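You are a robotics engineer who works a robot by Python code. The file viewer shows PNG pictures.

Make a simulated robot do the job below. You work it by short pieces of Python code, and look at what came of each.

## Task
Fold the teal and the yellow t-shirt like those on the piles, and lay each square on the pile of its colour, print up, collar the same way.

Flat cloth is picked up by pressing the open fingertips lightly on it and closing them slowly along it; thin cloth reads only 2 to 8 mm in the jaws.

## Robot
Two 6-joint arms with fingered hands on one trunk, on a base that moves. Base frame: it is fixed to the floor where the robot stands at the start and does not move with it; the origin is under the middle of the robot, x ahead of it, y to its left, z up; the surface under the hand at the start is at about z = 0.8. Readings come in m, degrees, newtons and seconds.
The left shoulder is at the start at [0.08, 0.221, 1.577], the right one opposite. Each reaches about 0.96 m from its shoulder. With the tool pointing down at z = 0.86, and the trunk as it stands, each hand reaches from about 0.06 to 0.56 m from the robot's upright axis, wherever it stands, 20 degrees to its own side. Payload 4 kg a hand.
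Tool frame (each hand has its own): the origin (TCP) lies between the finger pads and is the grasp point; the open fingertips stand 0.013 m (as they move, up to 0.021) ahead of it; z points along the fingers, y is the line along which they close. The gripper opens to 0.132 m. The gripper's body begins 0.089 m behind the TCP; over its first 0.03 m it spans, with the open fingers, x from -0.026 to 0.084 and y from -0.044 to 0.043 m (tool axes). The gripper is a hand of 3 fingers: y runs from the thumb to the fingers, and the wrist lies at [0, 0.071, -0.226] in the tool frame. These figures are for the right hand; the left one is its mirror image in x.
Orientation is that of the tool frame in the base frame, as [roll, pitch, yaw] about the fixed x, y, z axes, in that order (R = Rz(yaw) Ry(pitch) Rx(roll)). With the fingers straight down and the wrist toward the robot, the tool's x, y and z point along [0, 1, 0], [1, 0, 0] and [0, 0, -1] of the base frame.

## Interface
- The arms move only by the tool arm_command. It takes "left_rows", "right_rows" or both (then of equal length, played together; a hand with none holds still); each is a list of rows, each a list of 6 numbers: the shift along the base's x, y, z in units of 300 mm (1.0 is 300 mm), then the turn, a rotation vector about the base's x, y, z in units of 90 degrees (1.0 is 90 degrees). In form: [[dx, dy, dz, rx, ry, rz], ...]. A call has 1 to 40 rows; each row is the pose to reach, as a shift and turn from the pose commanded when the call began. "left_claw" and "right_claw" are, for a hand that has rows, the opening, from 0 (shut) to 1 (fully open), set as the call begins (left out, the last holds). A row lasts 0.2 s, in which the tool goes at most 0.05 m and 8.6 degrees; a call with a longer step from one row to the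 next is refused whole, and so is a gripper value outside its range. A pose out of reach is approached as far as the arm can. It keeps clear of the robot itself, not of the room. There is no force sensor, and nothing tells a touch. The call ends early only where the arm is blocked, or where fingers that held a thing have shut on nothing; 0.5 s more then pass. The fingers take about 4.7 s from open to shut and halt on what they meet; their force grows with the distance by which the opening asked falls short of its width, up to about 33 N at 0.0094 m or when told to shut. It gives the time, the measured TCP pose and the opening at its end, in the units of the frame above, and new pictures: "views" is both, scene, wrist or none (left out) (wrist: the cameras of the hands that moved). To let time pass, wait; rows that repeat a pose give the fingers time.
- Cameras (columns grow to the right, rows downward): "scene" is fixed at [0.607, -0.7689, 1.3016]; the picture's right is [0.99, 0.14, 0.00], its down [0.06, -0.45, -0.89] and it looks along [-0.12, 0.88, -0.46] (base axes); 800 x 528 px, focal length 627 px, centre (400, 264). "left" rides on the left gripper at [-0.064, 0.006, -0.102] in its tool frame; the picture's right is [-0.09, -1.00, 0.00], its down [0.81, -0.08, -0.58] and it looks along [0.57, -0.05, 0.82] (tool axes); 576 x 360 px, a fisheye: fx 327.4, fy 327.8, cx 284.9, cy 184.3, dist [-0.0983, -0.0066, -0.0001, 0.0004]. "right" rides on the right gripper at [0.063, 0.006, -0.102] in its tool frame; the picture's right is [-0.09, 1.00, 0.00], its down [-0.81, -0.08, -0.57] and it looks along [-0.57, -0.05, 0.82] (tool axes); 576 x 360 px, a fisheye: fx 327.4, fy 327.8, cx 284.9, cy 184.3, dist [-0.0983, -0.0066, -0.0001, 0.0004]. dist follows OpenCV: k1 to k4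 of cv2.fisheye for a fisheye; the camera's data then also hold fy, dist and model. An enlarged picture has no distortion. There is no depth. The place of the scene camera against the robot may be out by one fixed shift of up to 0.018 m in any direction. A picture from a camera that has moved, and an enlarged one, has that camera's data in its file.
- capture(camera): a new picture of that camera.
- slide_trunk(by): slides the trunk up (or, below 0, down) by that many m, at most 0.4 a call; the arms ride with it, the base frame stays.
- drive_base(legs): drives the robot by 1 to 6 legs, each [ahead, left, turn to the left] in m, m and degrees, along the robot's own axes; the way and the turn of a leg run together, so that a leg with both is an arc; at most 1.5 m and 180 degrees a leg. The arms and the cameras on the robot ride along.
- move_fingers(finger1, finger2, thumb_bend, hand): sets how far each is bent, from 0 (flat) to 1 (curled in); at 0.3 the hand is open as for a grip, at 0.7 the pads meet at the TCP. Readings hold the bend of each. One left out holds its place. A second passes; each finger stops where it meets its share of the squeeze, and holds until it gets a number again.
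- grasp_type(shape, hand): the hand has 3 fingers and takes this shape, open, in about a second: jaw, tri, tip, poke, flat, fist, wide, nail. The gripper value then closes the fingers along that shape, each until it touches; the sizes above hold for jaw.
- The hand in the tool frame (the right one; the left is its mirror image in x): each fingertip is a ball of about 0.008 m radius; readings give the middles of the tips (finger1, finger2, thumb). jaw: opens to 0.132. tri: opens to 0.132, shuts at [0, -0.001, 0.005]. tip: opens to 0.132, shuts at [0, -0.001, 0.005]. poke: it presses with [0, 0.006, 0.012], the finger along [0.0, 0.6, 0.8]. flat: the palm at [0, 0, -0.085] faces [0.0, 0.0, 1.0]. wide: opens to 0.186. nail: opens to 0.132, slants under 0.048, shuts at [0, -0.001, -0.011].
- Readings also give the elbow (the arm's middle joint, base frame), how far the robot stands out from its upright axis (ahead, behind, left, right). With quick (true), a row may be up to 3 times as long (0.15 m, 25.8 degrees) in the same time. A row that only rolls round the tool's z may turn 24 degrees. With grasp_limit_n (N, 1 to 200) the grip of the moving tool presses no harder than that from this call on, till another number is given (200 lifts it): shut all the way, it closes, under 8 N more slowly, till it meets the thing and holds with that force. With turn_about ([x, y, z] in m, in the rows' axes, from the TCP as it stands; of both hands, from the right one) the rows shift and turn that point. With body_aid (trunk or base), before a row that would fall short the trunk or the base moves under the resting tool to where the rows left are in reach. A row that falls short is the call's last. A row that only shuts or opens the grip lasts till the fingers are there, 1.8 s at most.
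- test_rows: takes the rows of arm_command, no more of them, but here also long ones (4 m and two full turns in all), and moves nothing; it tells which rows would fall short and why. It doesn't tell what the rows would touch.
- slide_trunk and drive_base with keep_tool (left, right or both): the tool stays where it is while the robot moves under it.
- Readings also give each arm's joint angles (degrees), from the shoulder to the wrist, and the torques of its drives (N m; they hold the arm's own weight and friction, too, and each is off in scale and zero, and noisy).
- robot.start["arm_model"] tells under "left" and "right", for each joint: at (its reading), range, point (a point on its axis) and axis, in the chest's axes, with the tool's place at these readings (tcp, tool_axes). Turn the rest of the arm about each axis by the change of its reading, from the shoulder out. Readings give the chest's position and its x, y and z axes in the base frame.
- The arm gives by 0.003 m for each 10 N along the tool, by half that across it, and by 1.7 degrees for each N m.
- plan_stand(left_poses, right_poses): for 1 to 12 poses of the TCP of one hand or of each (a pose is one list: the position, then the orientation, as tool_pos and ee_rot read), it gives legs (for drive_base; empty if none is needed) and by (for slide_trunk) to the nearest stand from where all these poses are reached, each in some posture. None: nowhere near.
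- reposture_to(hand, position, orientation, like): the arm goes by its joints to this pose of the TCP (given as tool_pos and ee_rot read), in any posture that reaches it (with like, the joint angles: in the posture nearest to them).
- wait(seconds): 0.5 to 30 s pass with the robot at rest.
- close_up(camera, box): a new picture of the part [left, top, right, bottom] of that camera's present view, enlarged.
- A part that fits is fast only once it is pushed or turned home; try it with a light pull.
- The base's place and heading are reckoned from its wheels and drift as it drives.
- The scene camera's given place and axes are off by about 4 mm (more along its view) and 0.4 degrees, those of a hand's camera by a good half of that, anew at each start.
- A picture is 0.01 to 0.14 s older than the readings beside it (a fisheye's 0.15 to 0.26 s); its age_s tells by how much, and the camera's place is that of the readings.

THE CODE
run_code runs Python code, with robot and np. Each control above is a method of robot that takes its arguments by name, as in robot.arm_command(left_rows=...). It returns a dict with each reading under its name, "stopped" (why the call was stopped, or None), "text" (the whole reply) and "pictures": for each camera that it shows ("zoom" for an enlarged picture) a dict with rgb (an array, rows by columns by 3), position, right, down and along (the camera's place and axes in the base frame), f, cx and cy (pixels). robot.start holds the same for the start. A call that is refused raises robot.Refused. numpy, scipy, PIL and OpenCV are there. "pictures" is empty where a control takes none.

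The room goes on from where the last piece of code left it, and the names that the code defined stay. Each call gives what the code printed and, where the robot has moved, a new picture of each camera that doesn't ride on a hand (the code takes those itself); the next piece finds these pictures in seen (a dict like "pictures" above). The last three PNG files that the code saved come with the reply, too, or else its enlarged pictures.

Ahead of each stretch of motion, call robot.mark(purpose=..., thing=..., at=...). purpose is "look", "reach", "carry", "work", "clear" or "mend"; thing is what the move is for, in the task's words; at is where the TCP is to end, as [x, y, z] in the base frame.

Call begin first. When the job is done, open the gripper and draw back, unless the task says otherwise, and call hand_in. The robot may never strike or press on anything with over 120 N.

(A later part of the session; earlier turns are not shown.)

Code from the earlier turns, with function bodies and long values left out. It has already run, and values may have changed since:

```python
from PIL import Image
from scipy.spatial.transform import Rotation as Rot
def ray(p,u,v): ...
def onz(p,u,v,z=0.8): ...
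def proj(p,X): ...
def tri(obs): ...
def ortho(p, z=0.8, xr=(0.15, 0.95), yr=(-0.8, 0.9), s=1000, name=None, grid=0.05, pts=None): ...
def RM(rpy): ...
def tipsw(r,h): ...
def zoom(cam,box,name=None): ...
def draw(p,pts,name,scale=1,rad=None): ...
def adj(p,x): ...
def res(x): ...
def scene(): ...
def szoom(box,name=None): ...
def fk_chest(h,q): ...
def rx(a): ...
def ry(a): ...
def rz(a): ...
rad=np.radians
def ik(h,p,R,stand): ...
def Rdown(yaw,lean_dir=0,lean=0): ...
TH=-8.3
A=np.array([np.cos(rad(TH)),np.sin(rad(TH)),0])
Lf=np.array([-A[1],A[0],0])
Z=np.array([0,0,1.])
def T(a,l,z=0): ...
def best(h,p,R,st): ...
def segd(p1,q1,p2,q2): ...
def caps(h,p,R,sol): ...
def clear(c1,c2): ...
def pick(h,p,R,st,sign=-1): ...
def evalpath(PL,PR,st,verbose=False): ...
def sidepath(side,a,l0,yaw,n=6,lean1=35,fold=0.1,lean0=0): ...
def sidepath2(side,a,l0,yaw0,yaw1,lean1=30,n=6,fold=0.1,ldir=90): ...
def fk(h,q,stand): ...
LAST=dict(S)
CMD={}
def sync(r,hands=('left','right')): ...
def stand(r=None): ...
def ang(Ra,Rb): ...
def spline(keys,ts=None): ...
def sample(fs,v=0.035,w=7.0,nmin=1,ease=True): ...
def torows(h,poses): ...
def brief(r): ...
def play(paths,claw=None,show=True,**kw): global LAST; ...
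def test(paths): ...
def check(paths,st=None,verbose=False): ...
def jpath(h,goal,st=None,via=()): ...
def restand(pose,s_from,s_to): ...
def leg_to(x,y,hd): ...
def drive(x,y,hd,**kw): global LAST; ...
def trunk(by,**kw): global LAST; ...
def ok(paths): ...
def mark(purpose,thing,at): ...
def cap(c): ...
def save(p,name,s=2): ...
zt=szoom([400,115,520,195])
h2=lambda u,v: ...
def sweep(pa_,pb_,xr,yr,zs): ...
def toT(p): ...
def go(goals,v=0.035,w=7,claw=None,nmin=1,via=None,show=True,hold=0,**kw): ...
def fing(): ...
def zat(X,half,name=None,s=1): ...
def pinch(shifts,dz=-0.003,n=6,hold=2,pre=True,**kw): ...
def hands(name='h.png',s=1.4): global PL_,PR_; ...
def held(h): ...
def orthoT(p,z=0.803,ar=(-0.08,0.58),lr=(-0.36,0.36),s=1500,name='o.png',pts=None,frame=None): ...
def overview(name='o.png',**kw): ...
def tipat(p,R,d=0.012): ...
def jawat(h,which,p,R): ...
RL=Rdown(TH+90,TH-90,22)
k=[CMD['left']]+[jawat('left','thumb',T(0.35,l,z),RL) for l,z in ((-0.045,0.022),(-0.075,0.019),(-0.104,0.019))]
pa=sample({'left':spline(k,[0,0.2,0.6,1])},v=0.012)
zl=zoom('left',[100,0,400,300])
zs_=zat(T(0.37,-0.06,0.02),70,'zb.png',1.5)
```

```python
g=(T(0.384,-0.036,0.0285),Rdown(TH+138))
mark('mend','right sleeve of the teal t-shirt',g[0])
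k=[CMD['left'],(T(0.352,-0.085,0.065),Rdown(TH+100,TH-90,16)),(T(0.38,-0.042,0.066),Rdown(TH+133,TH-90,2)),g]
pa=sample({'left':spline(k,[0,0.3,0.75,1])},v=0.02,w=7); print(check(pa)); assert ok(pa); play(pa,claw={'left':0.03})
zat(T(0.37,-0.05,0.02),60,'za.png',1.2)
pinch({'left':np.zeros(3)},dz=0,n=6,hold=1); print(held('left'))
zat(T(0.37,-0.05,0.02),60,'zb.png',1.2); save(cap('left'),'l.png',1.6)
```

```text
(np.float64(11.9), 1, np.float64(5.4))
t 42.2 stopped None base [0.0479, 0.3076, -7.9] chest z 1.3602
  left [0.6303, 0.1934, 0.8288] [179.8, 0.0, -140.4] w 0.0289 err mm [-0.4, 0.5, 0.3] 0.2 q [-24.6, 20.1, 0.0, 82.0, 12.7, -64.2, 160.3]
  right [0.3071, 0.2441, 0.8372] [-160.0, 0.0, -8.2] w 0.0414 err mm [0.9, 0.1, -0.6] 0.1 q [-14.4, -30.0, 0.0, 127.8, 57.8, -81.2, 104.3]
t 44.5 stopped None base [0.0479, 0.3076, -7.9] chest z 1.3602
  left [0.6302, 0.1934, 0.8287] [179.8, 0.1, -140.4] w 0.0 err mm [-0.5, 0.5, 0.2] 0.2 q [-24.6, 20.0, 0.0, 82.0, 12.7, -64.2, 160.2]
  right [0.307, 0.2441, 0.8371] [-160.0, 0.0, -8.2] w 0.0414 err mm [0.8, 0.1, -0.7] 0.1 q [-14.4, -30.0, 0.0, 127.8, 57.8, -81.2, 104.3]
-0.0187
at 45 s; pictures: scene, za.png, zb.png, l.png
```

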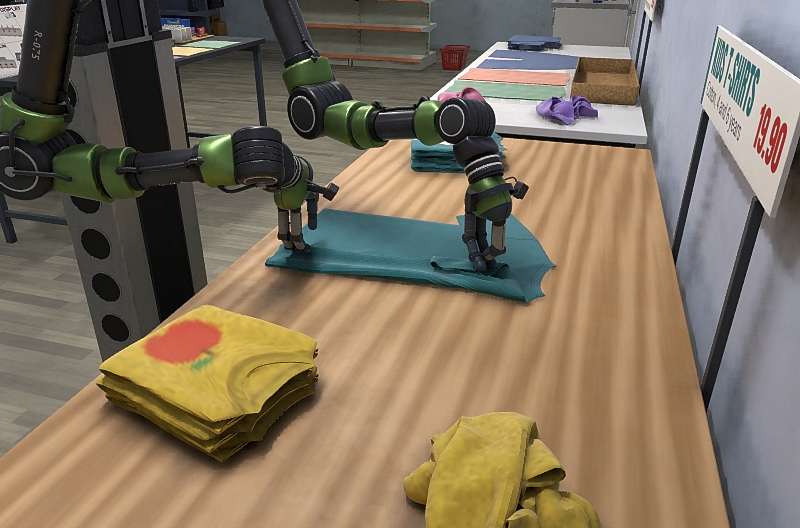

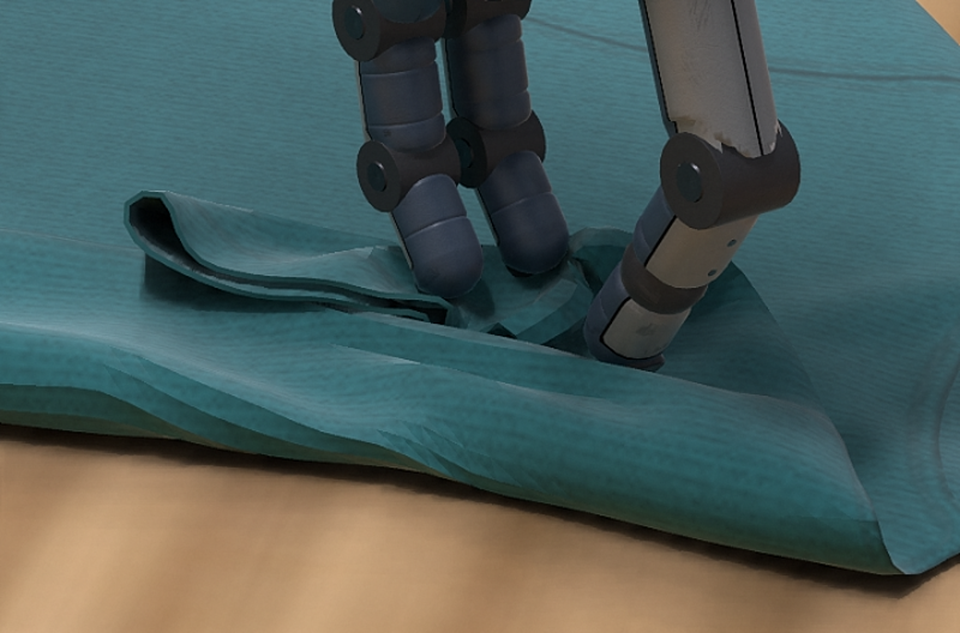

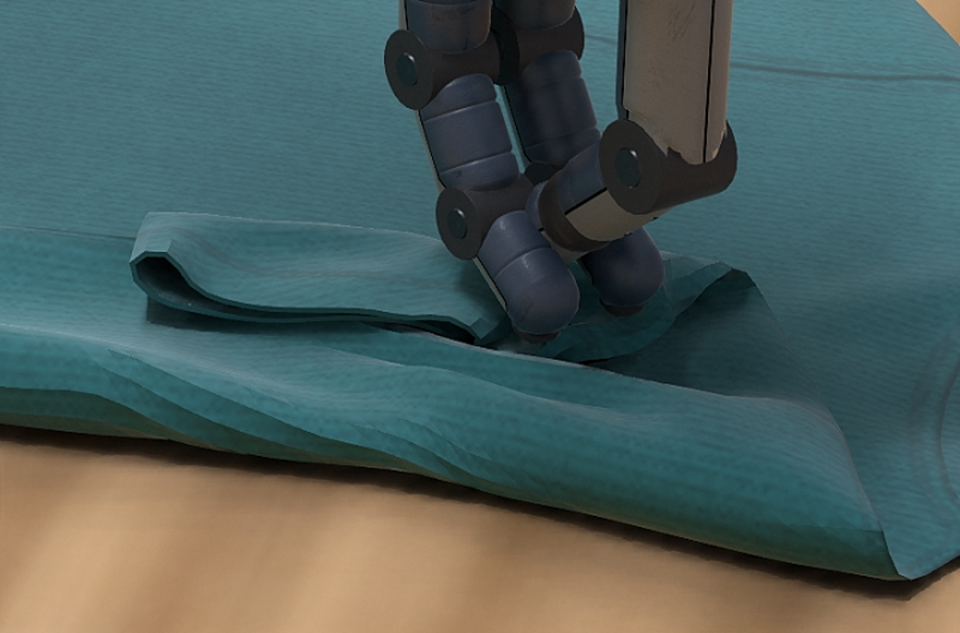

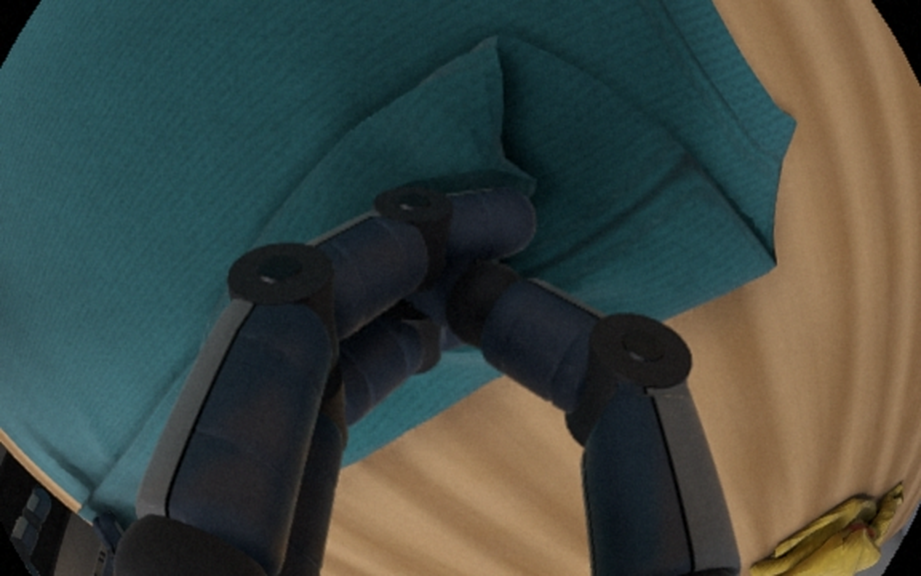

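```python
print(LAST['left_fingertips'])
mark('mend','right fold of the teal t-shirt',T(0.36,-0.1,0.02))
R1=Rdown(TH+105)
k=[CMD['left'],jawat('left','f',T(0.38,-0.05,0.038),Rdown(TH+130)),jawat('left','f',T(0.362,-0.064,0.036),Rdown(TH+110)),jawat('left','f',T(0.36,-0.066,0.019),R1)]
pa=sample({'left':spline(k)},v=0.015,w=7)
pb=sample({'left':spline([k[-1],jawat('left','f',T(0.36,-0.108,0.0185),R1)])},v=0.01)
pa['left']+=pb['left']; assert ok(pa); play(pa)
overview(z=0.803); zat(T(0.22,-0.05,0.02),170,'za.png',2); hands()
```

```text
[[-0.0115, -0.0097, -0.0001], [0.0117, -0.0091, -0.0008], [0.0002, 0.0093, -0.0032]]
t 47.5 stopped None base [0.0479, 0.3076, -7.9] chest z 1.3602
  left [0.595, 0.1349, 0.8177] [-180.0, 0.1, -173.5] w 0.0 err mm [-0.6, 0.4, -0.4] 0.2 q [-28.4, 23.9, 0.0, 74.2, 30.0, -71.2, 129.5]
  right [0.307, 0.2438, 0.8371] [-160.0, 0.0, -8.2] w 0.0414 err mm [0.8, -0.2, -0.7] 0.1 q [-14.4, -30.0, 0.0, 127.8, 57.8, -81.2, 104.3]
at 48 s; pictures: scene, o.png, za.png, h.png
```

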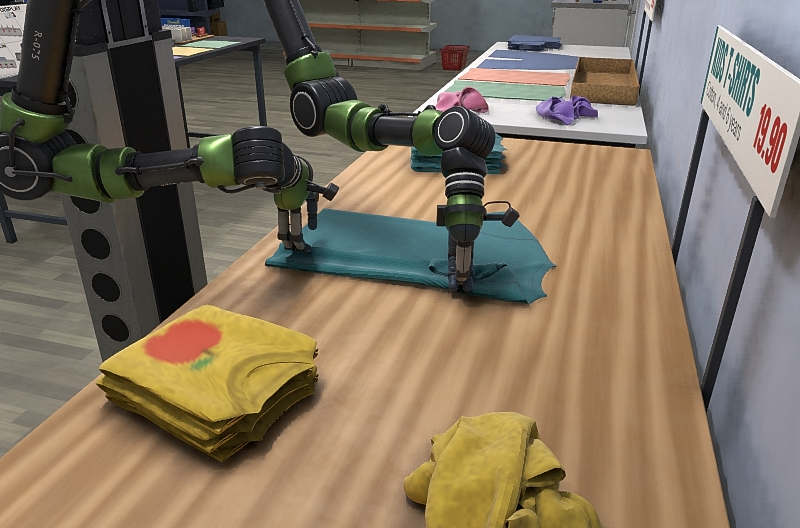

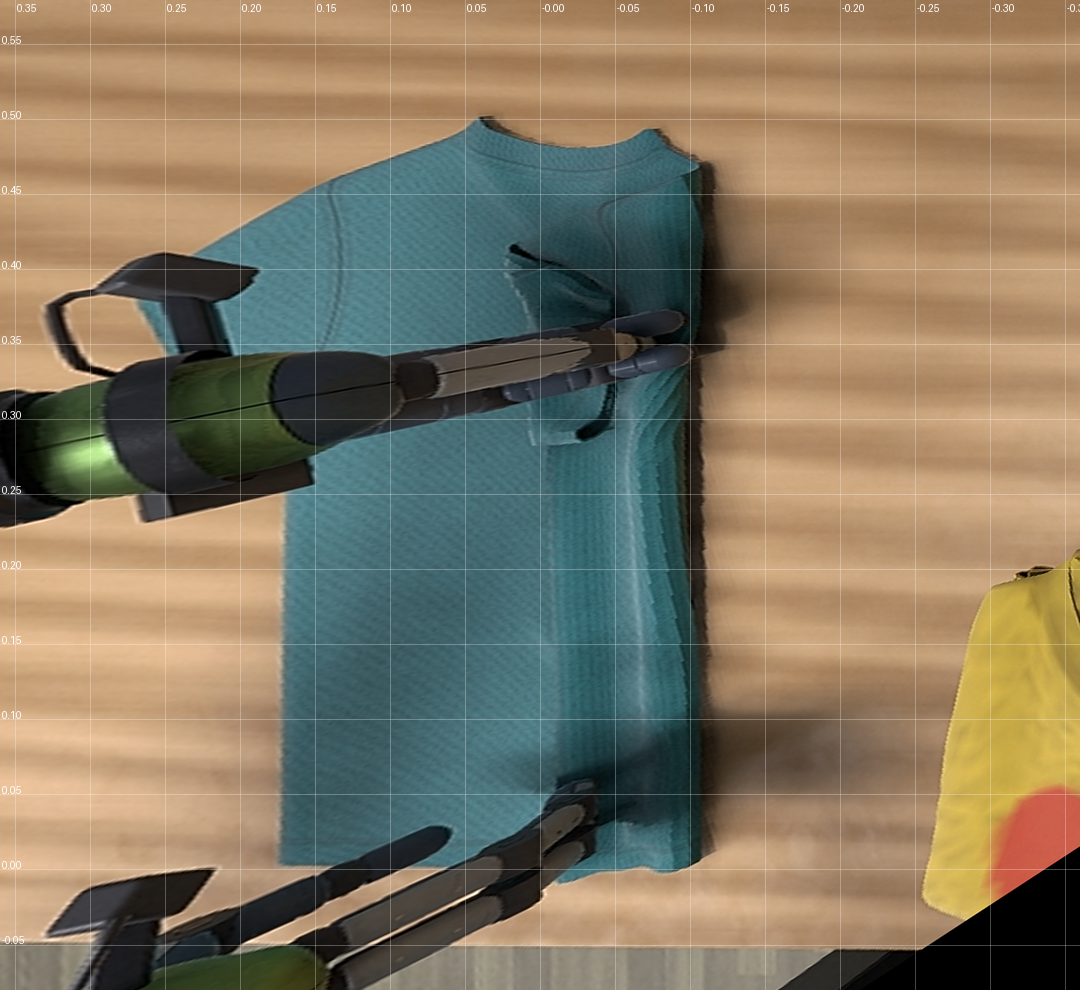

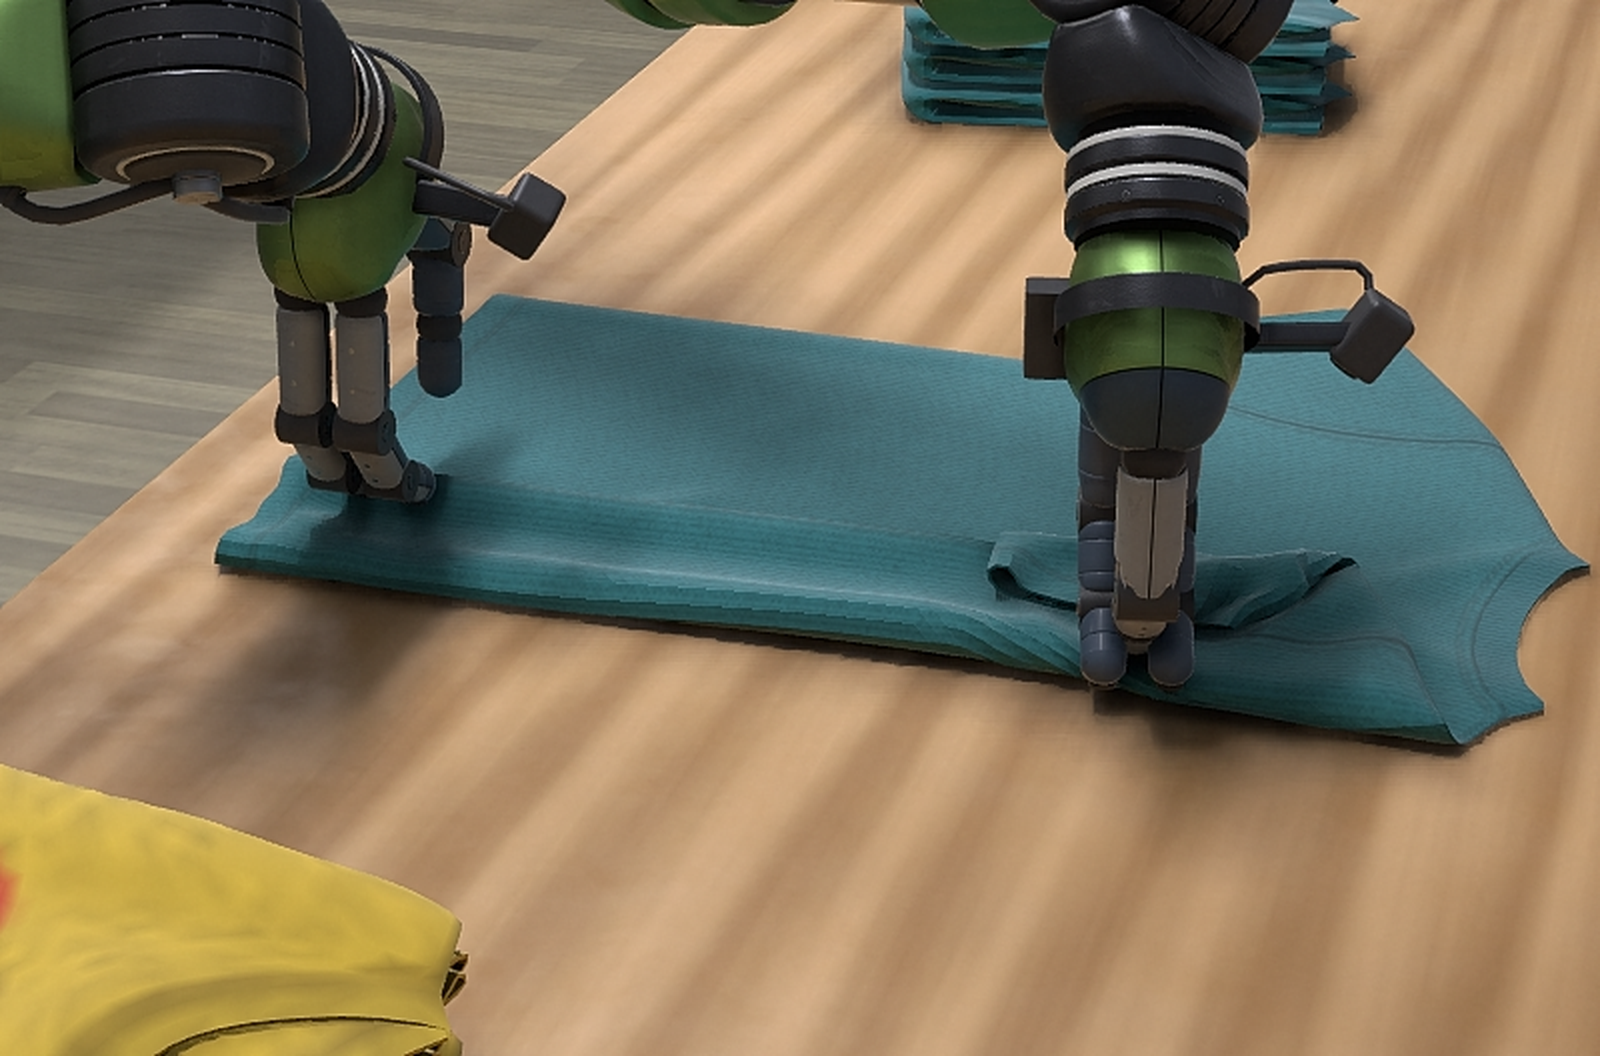

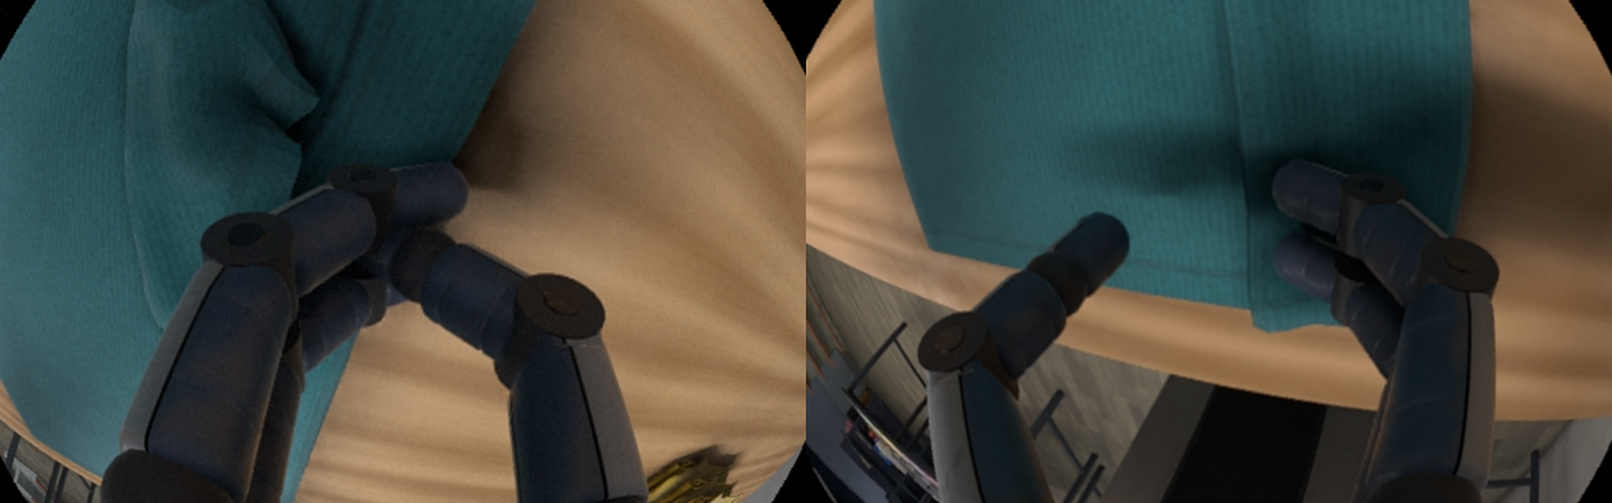

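```python
gR=(T(0.37,0.21,0.06),Rdown(TH-95)); gL=(T(0.035,0.145,0.055),Rdown(TH+90))
up=lambda h,d:(CMD[h][0]+Z*d,CMD[h][1])
def swap(x):
    kl=[CMD['left'],(CMD['left'][0]+Z*0.045+Lf*0.01,CMD['left'][1]),(T(x[0],x[1],0.085),Rdown(TH+95)),(T(x[2],x[3],0.075),Rdown(TH+90)),gL]
    kr=[CMD['right'],(CMD['right'][0]+Z*0.035,Rdown(TH-90,TH-90,15)),(T(x[4],x[5],0.08),Rdown(TH-90,TH-90,5)),(T(x[6],x[7],0.08),Rdown(TH-93)),gR]
    ts=[0,0.12,0.42,0.72,1]
    return sample({'left':spline(kl,ts),'right':spline(kr,ts)},v=0.04,w=7)
for x in ([0.33,0.08,0.16,0.19,0.15,-0.08,0.32,0.02],[0.32,0.10,0.14,0.19,0.14,-0.07,0.31,0.03]):
    pa=swap(x); print(len(pa['left']),check(pa),ok(pa))
assert ok(pa) and check(pa)[1]>0.03
mark('reach','teal t-shirt left sleeve and hem corner',gR[0])
play(pa,claw={'left':0.034,'right':0.05}); fing(); hands()
a=orthoT(PL_,z=0.805,ar=(-0.06,0.14),lr=(0.02,0.25),s=3000,name=None); b=orthoT(PR_,z=0.805,ar=(0.24,0.44),lr=(0.1,0.33),s=3000,name=None)
Image.fromarray(np.hstack([np.array(a),np.array(b)])).save('o2.png')
```

```text
18 (np.float64(-0.0), np.float64(0.068), np.float64(8.6)) True
18 (np.float64(-0.1), np.float64(0.068), np.float64(9.3)) True
t 52.5 stopped None base [0.0479, 0.3076, -7.9] chest z 1.3602
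  left [0.3114, 0.4231, 0.8552] [-179.8, 0.0, 171.5] w 0.0338 err mm [-0.1, 0.7, 0.2] 0.3 q [-1.0, -33.2, 0.0, 138.8, 41.2, -101.6, 100.3]
  right [0.6537, 0.4386, 0.8588] [180.0, 0.2, -13.1] w 0.0505 err mm [1.3, 0.2, -1.2] 0.3 q [-35.8, 39.5, 0.0, 55.3, 31.3, -69.0, 126.6]
left 0.0338 [[-0.012, 0.025, 0.0047], [0.0124, 0.0248, 0.0057], [-0.0006, -0.0253, 0.0029]] [-2.85, -3.98, 1.46, 8.0, 0.38, 0.16, -0.37]
right 0.0505 [[0.0116, 0.0334, 0.0048], [-0.0106, 0.0325, 0.0056], [0.0009, -0.0343, 0.0038]] [-0.42, 24.23, 1.26, 4.6, 0.37, -0.38, -0.03]
at 52 s; pictures: scene, h.png, o2.png
```

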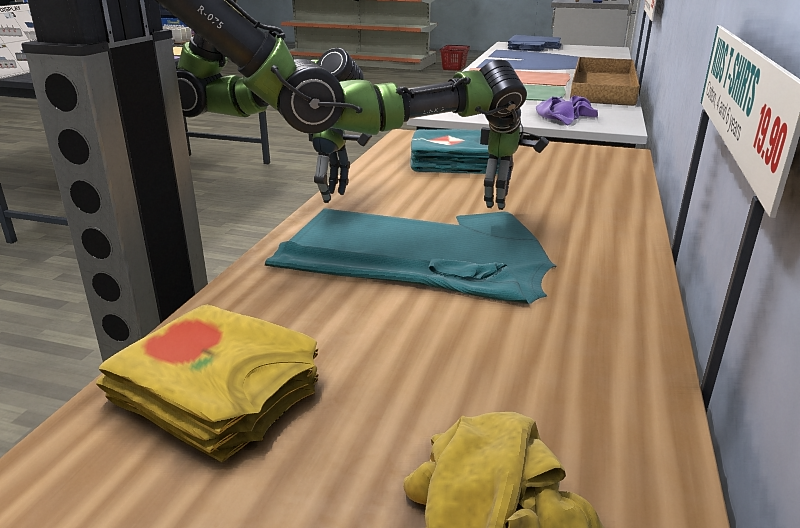

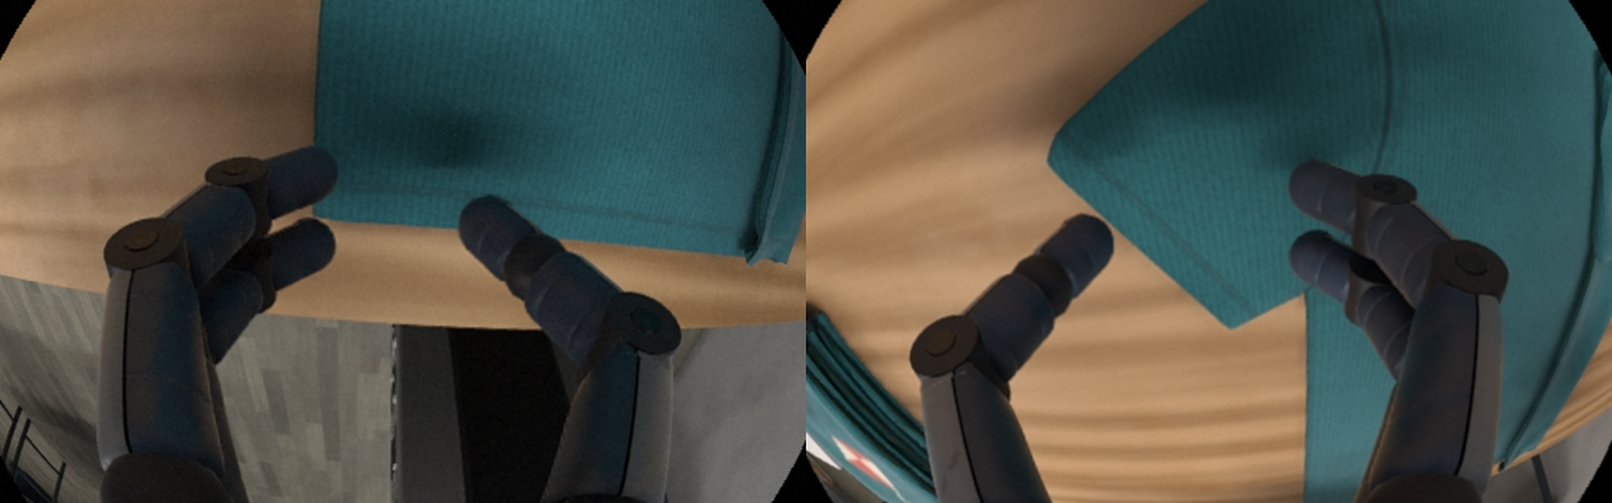

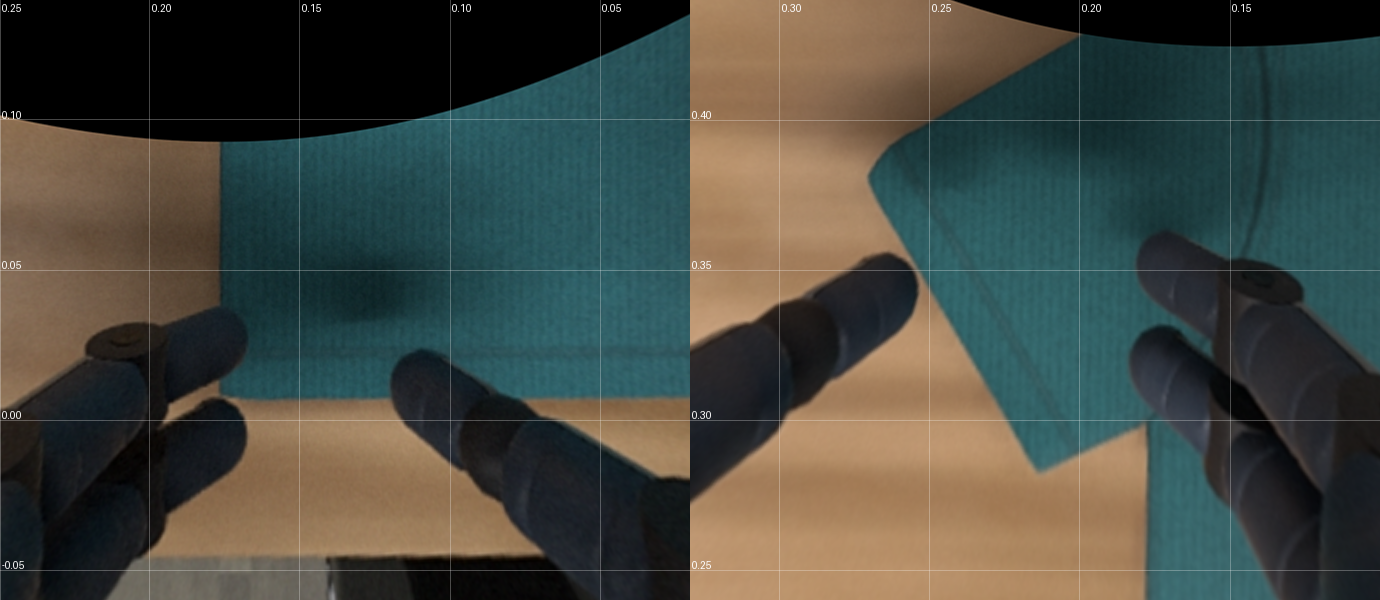

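```python
for nm,uv,z in [('neck near',(1072,345),0.862),('neck far',(1030,230),0.862),('near side fold end',(200,352),0.857),('near side collar end',(985,362),0.857),('bottom c',(988,586),0.801),('bottom f',(160,565),0.801),('fold',(117,330),0.857)]:
    print(nm,onz(zt,uv[0]/1.5,uv[1]/1.5,z).round(3))
gR=(T(0.371,0.216,0.0135),Rdown(TH-95)); gL=(T(0.036,0.148,0.0135),Rdown(TH+90))
go({'left':gL,'right':gR},v=0.015,show=False)
mark('work','pinch the teal t-shirt',gR[0])
pa={}
p,R=CMD['left']; pa['left']=[(p-Z*0.0015-Lf*0.018*min(i/5,1),R) for i in range(11)]
p,R=CMD['right']; pa['right']=[(p-Z*0.0015+R[:,1]*0.027*min(i/8,1),R) for i in range(11)]
play(pa,claw={'left':0,'right':0}); print(held('left'),held('right')); hands()
```

```text
neck near [0.673 0.744 0.862]
neck far [0.663 0.846 0.862]
near side fold end [0.459 0.722 0.857]
near side collar end [0.652 0.743 0.857]
bottom c [0.657 0.738 0.801]
bottom f [0.45  0.722 0.801]
fold [0.436 0.737 0.857]
t 56.6 stopped None base [0.0479, 0.3075, -7.9] chest z 1.3603
  left [0.3102, 0.4077, 0.8145] [-179.9, 0.1, 171.5] w 0.0 err mm [-0.1, 0.3, 2.5] 0.2 q [-6.1, -33.5, 0.0, 132.1, 40.0, -93.0, 99.5]
  right [0.6496, 0.4181, 0.8161] [-179.8, 0.1, -13.1] w 0.0 err mm [1.6, 0.2, 4.1] 0.3 q [-34.2, 37.5, 0.0, 51.5, 33.4, -64.9, 121.7]
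0.0127 0.0162
at 57 s; pictures: scene, h.png
```

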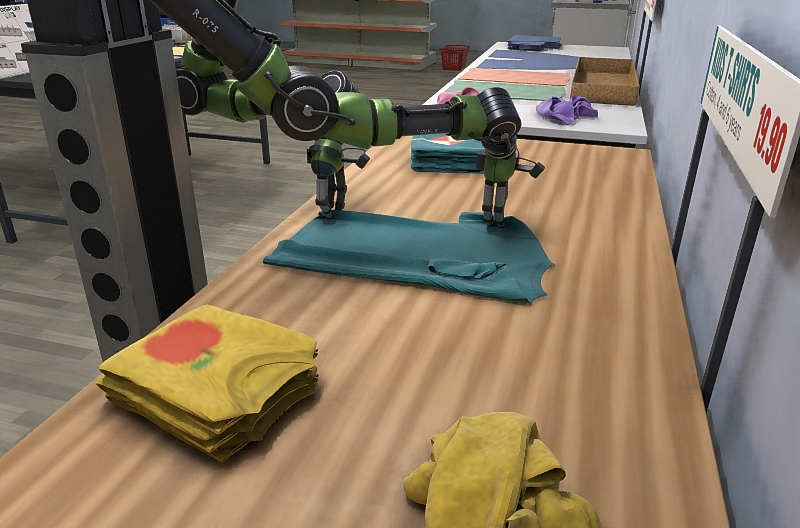

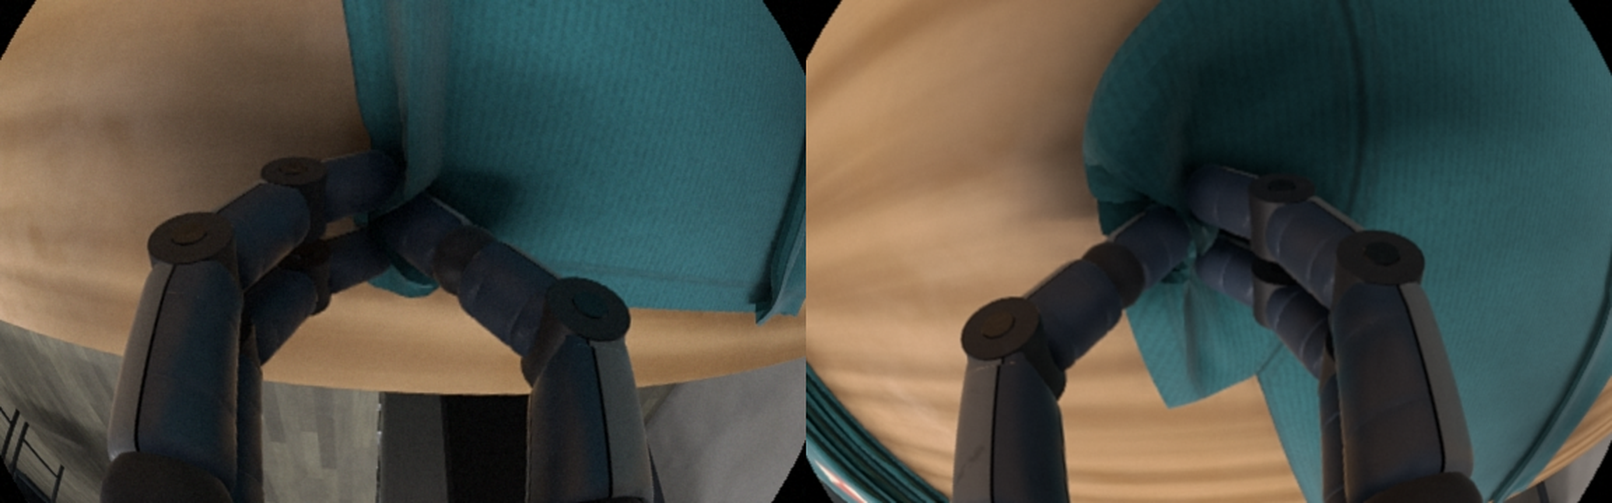

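```python
mark('work','fold the left side of the teal t-shirt',T(0.37,0.0,0.04))
kr=[tipat(T(0.37,0.158,0.064),Rdown(TH-93,TH-90,12)),tipat(T(0.37,0.09,0.094),Rdown(TH-91,TH-90,27)),tipat(T(0.37,0.028,0.07),Rdown(TH-90,TH-90,40)),tipat(T(0.37,0.010,0.04),Rdown(TH-90,TH-90,45))]
kl=[tipat(T(0.036,0.116,0.031),Rdown(TH+90,TH-90,13)),tipat(T(0.035,0.097,0.038),Rdown(TH+90,TH-90,27)),tipat(T(0.034,0.08,0.034),Rdown(TH+90,TH-90,38)),tipat(T(0.034,0.075,0.028),Rdown(TH+90,TH-90,41))]
ts=[0,0.27,0.56,0.85,1]
pa=sample({'left':spline([CMD['left']]+kl,ts),'right':spline([CMD['right']]+kr,ts)},v=0.02,w=5)
print(len(pa['left']),check(pa)); assert ok(pa); play(pa); print(held('left'),held('right'))
zat(T(0.25,0.02,0.03),170,'za.png',2); hands()
a=orthoT(PL_,z=0.808,ar=(-0.06,0.44),lr=(-0.15,0.2),s=2000,name=None); b=orthoT(PR_,z=0.808,ar=(-0.06,0.44),lr=(-0.15,0.2),s=2000,name=None)
Image.fromarray(np.hstack([np.array(a),np.array(b)])).save('o2.png')
```

```text
14 (np.float64(6.9), np.float64(0.075), np.float64(6.3))
t 61.4 stopped None base [0.0479, 0.3076, -7.9] chest z 1.3603
  left [0.2988, 0.3466, 0.8376] [139.1, -0.2, 171.6] w 0.0 err mm [-0.5, 1.1, 0.5] 0.2 q [-56.5, -12.4, 0.0, 120.3, -0.4, -108.7, 145.6]
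  right [0.6234, 0.2324, 0.8472] [-135.2, -0.1, -8.4] w 0.0 err mm [1.1, 0.3, -1.3] 0.2 q [-1.3, 19.0, 0.0, 67.3, 85.0, -87.6, 86.4]
0.0117 0.0115
at 61 s; pictures: scene, za.png, h.png, o2.png
```

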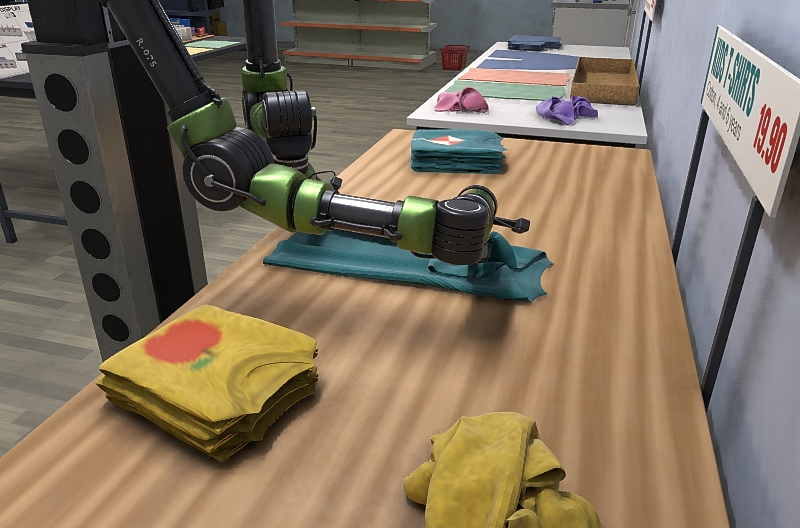

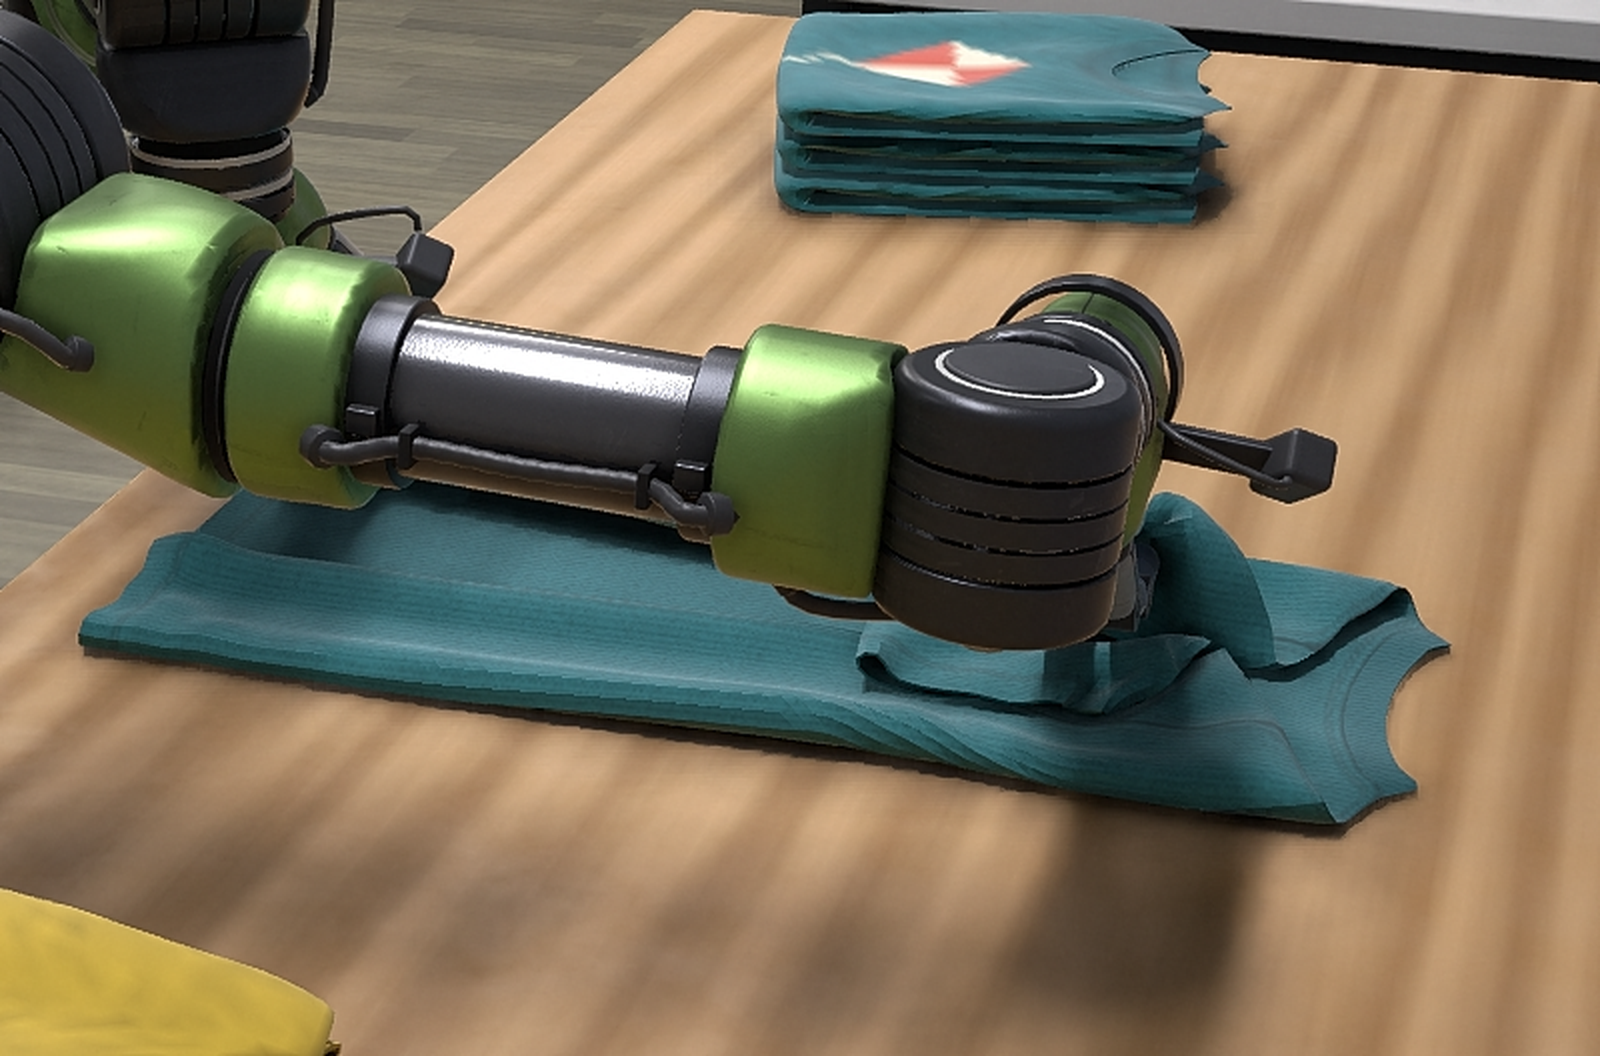

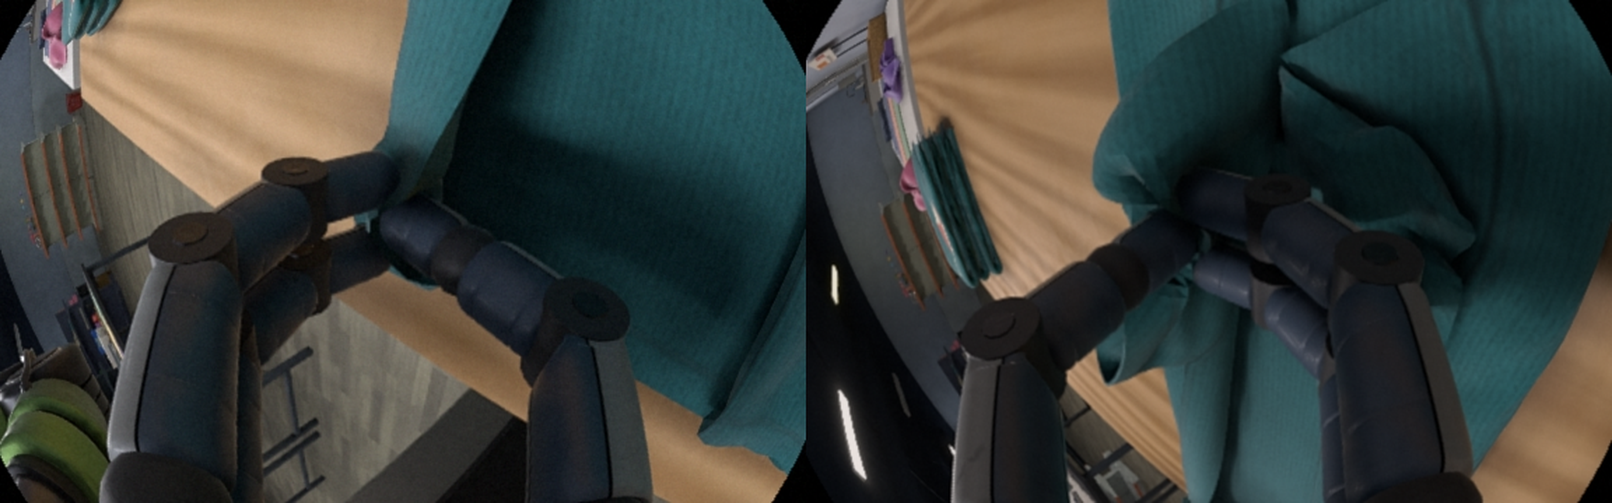

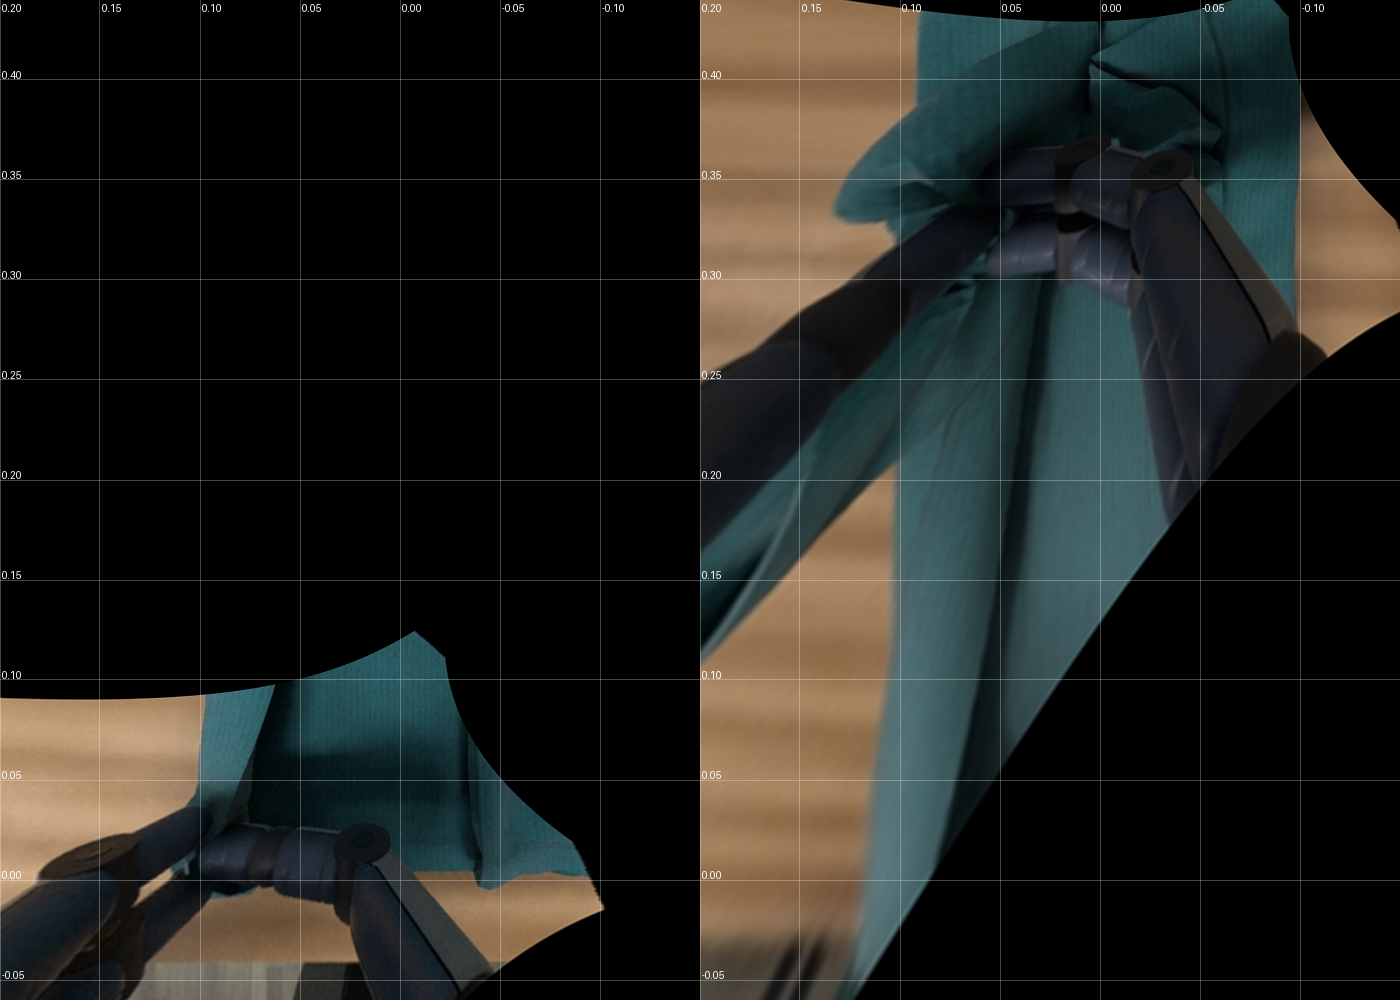

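```python
mark('clear','teal t-shirt',T(0.36,0.0,0.11))
ds=(0,0.002,0.005,0.009,0.015,0.025,0.04,0.055,0.068,0.075)
p,R=CMD['right']; pr=[(p+(Z*0.95-Lf*0.2)*d,Rdown(TH-90,TH-90,45-max(d-0.015,0)*500)) for d in ds]
p,R=CMD['left']; pl=[(p+(Z*0.6+A*0.45*(d>0.015)*(d-0.015)/max(d,1e-6))*d,Rdown(TH+90,TH-90,41-max(d-0.009,0)*530)) for d in ds]
pa={'left':pl,'right':pr}
pa={h:[pa[h][i] for i in range(10)] for h in pa}
print(check(pa),[round(ang(pl[i][1],pl[i+1][1]),1) for i in range(9)]); assert ok(pa)
play(pa,claw={'left':0.04,'right':0.034})
zat(T(0.25,0.02,0.03),170,'za.png',2); hands()
a=orthoT(PL_,z=0.815,ar=(-0.06,0.44),lr=(-0.15,0.2),s=2000,name=None); b=orthoT(PR_,z=0.815,ar=(-0.06,0.44),lr=(-0.15,0.2),s=2000,name=None)
Image.fromarray(np.hstack([np.array(a),np.array(b)])).save('o2.png')
```

```text
(np.float64(5.9), np.float64(0.075), np.float64(7.9)) [np.float64(0.0), np.float64(0.0), np.float64(0.0), np.float64(3.2), np.float64(5.3), np.float64(8.0), np.float64(7.9), np.float64(6.9), np.float64(3.7)]
t 64.5 stopped None base [0.0479, 0.3076, -7.9] chest z 1.3602
  left [0.3254, 0.3435, 0.8825] [174.3, 0.0, 171.6] w 0.041 err mm [-0.6, 1.9, 0.4] 0.3 q [-28.4, -22.4, 0.0, 138.3, 30.1, -97.2, 126.6]
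  right [0.6216, 0.2177, 0.9198] [-164.9, 0.0, -8.4] w 0.0353 err mm [1.5, 0.5, 0.1] 0.1 q [-9.0, 21.6, 0.0, 90.7, 54.2, -95.0, 113.6]
at 65 s; pictures: scene, za.png, h.png, o2.png
```

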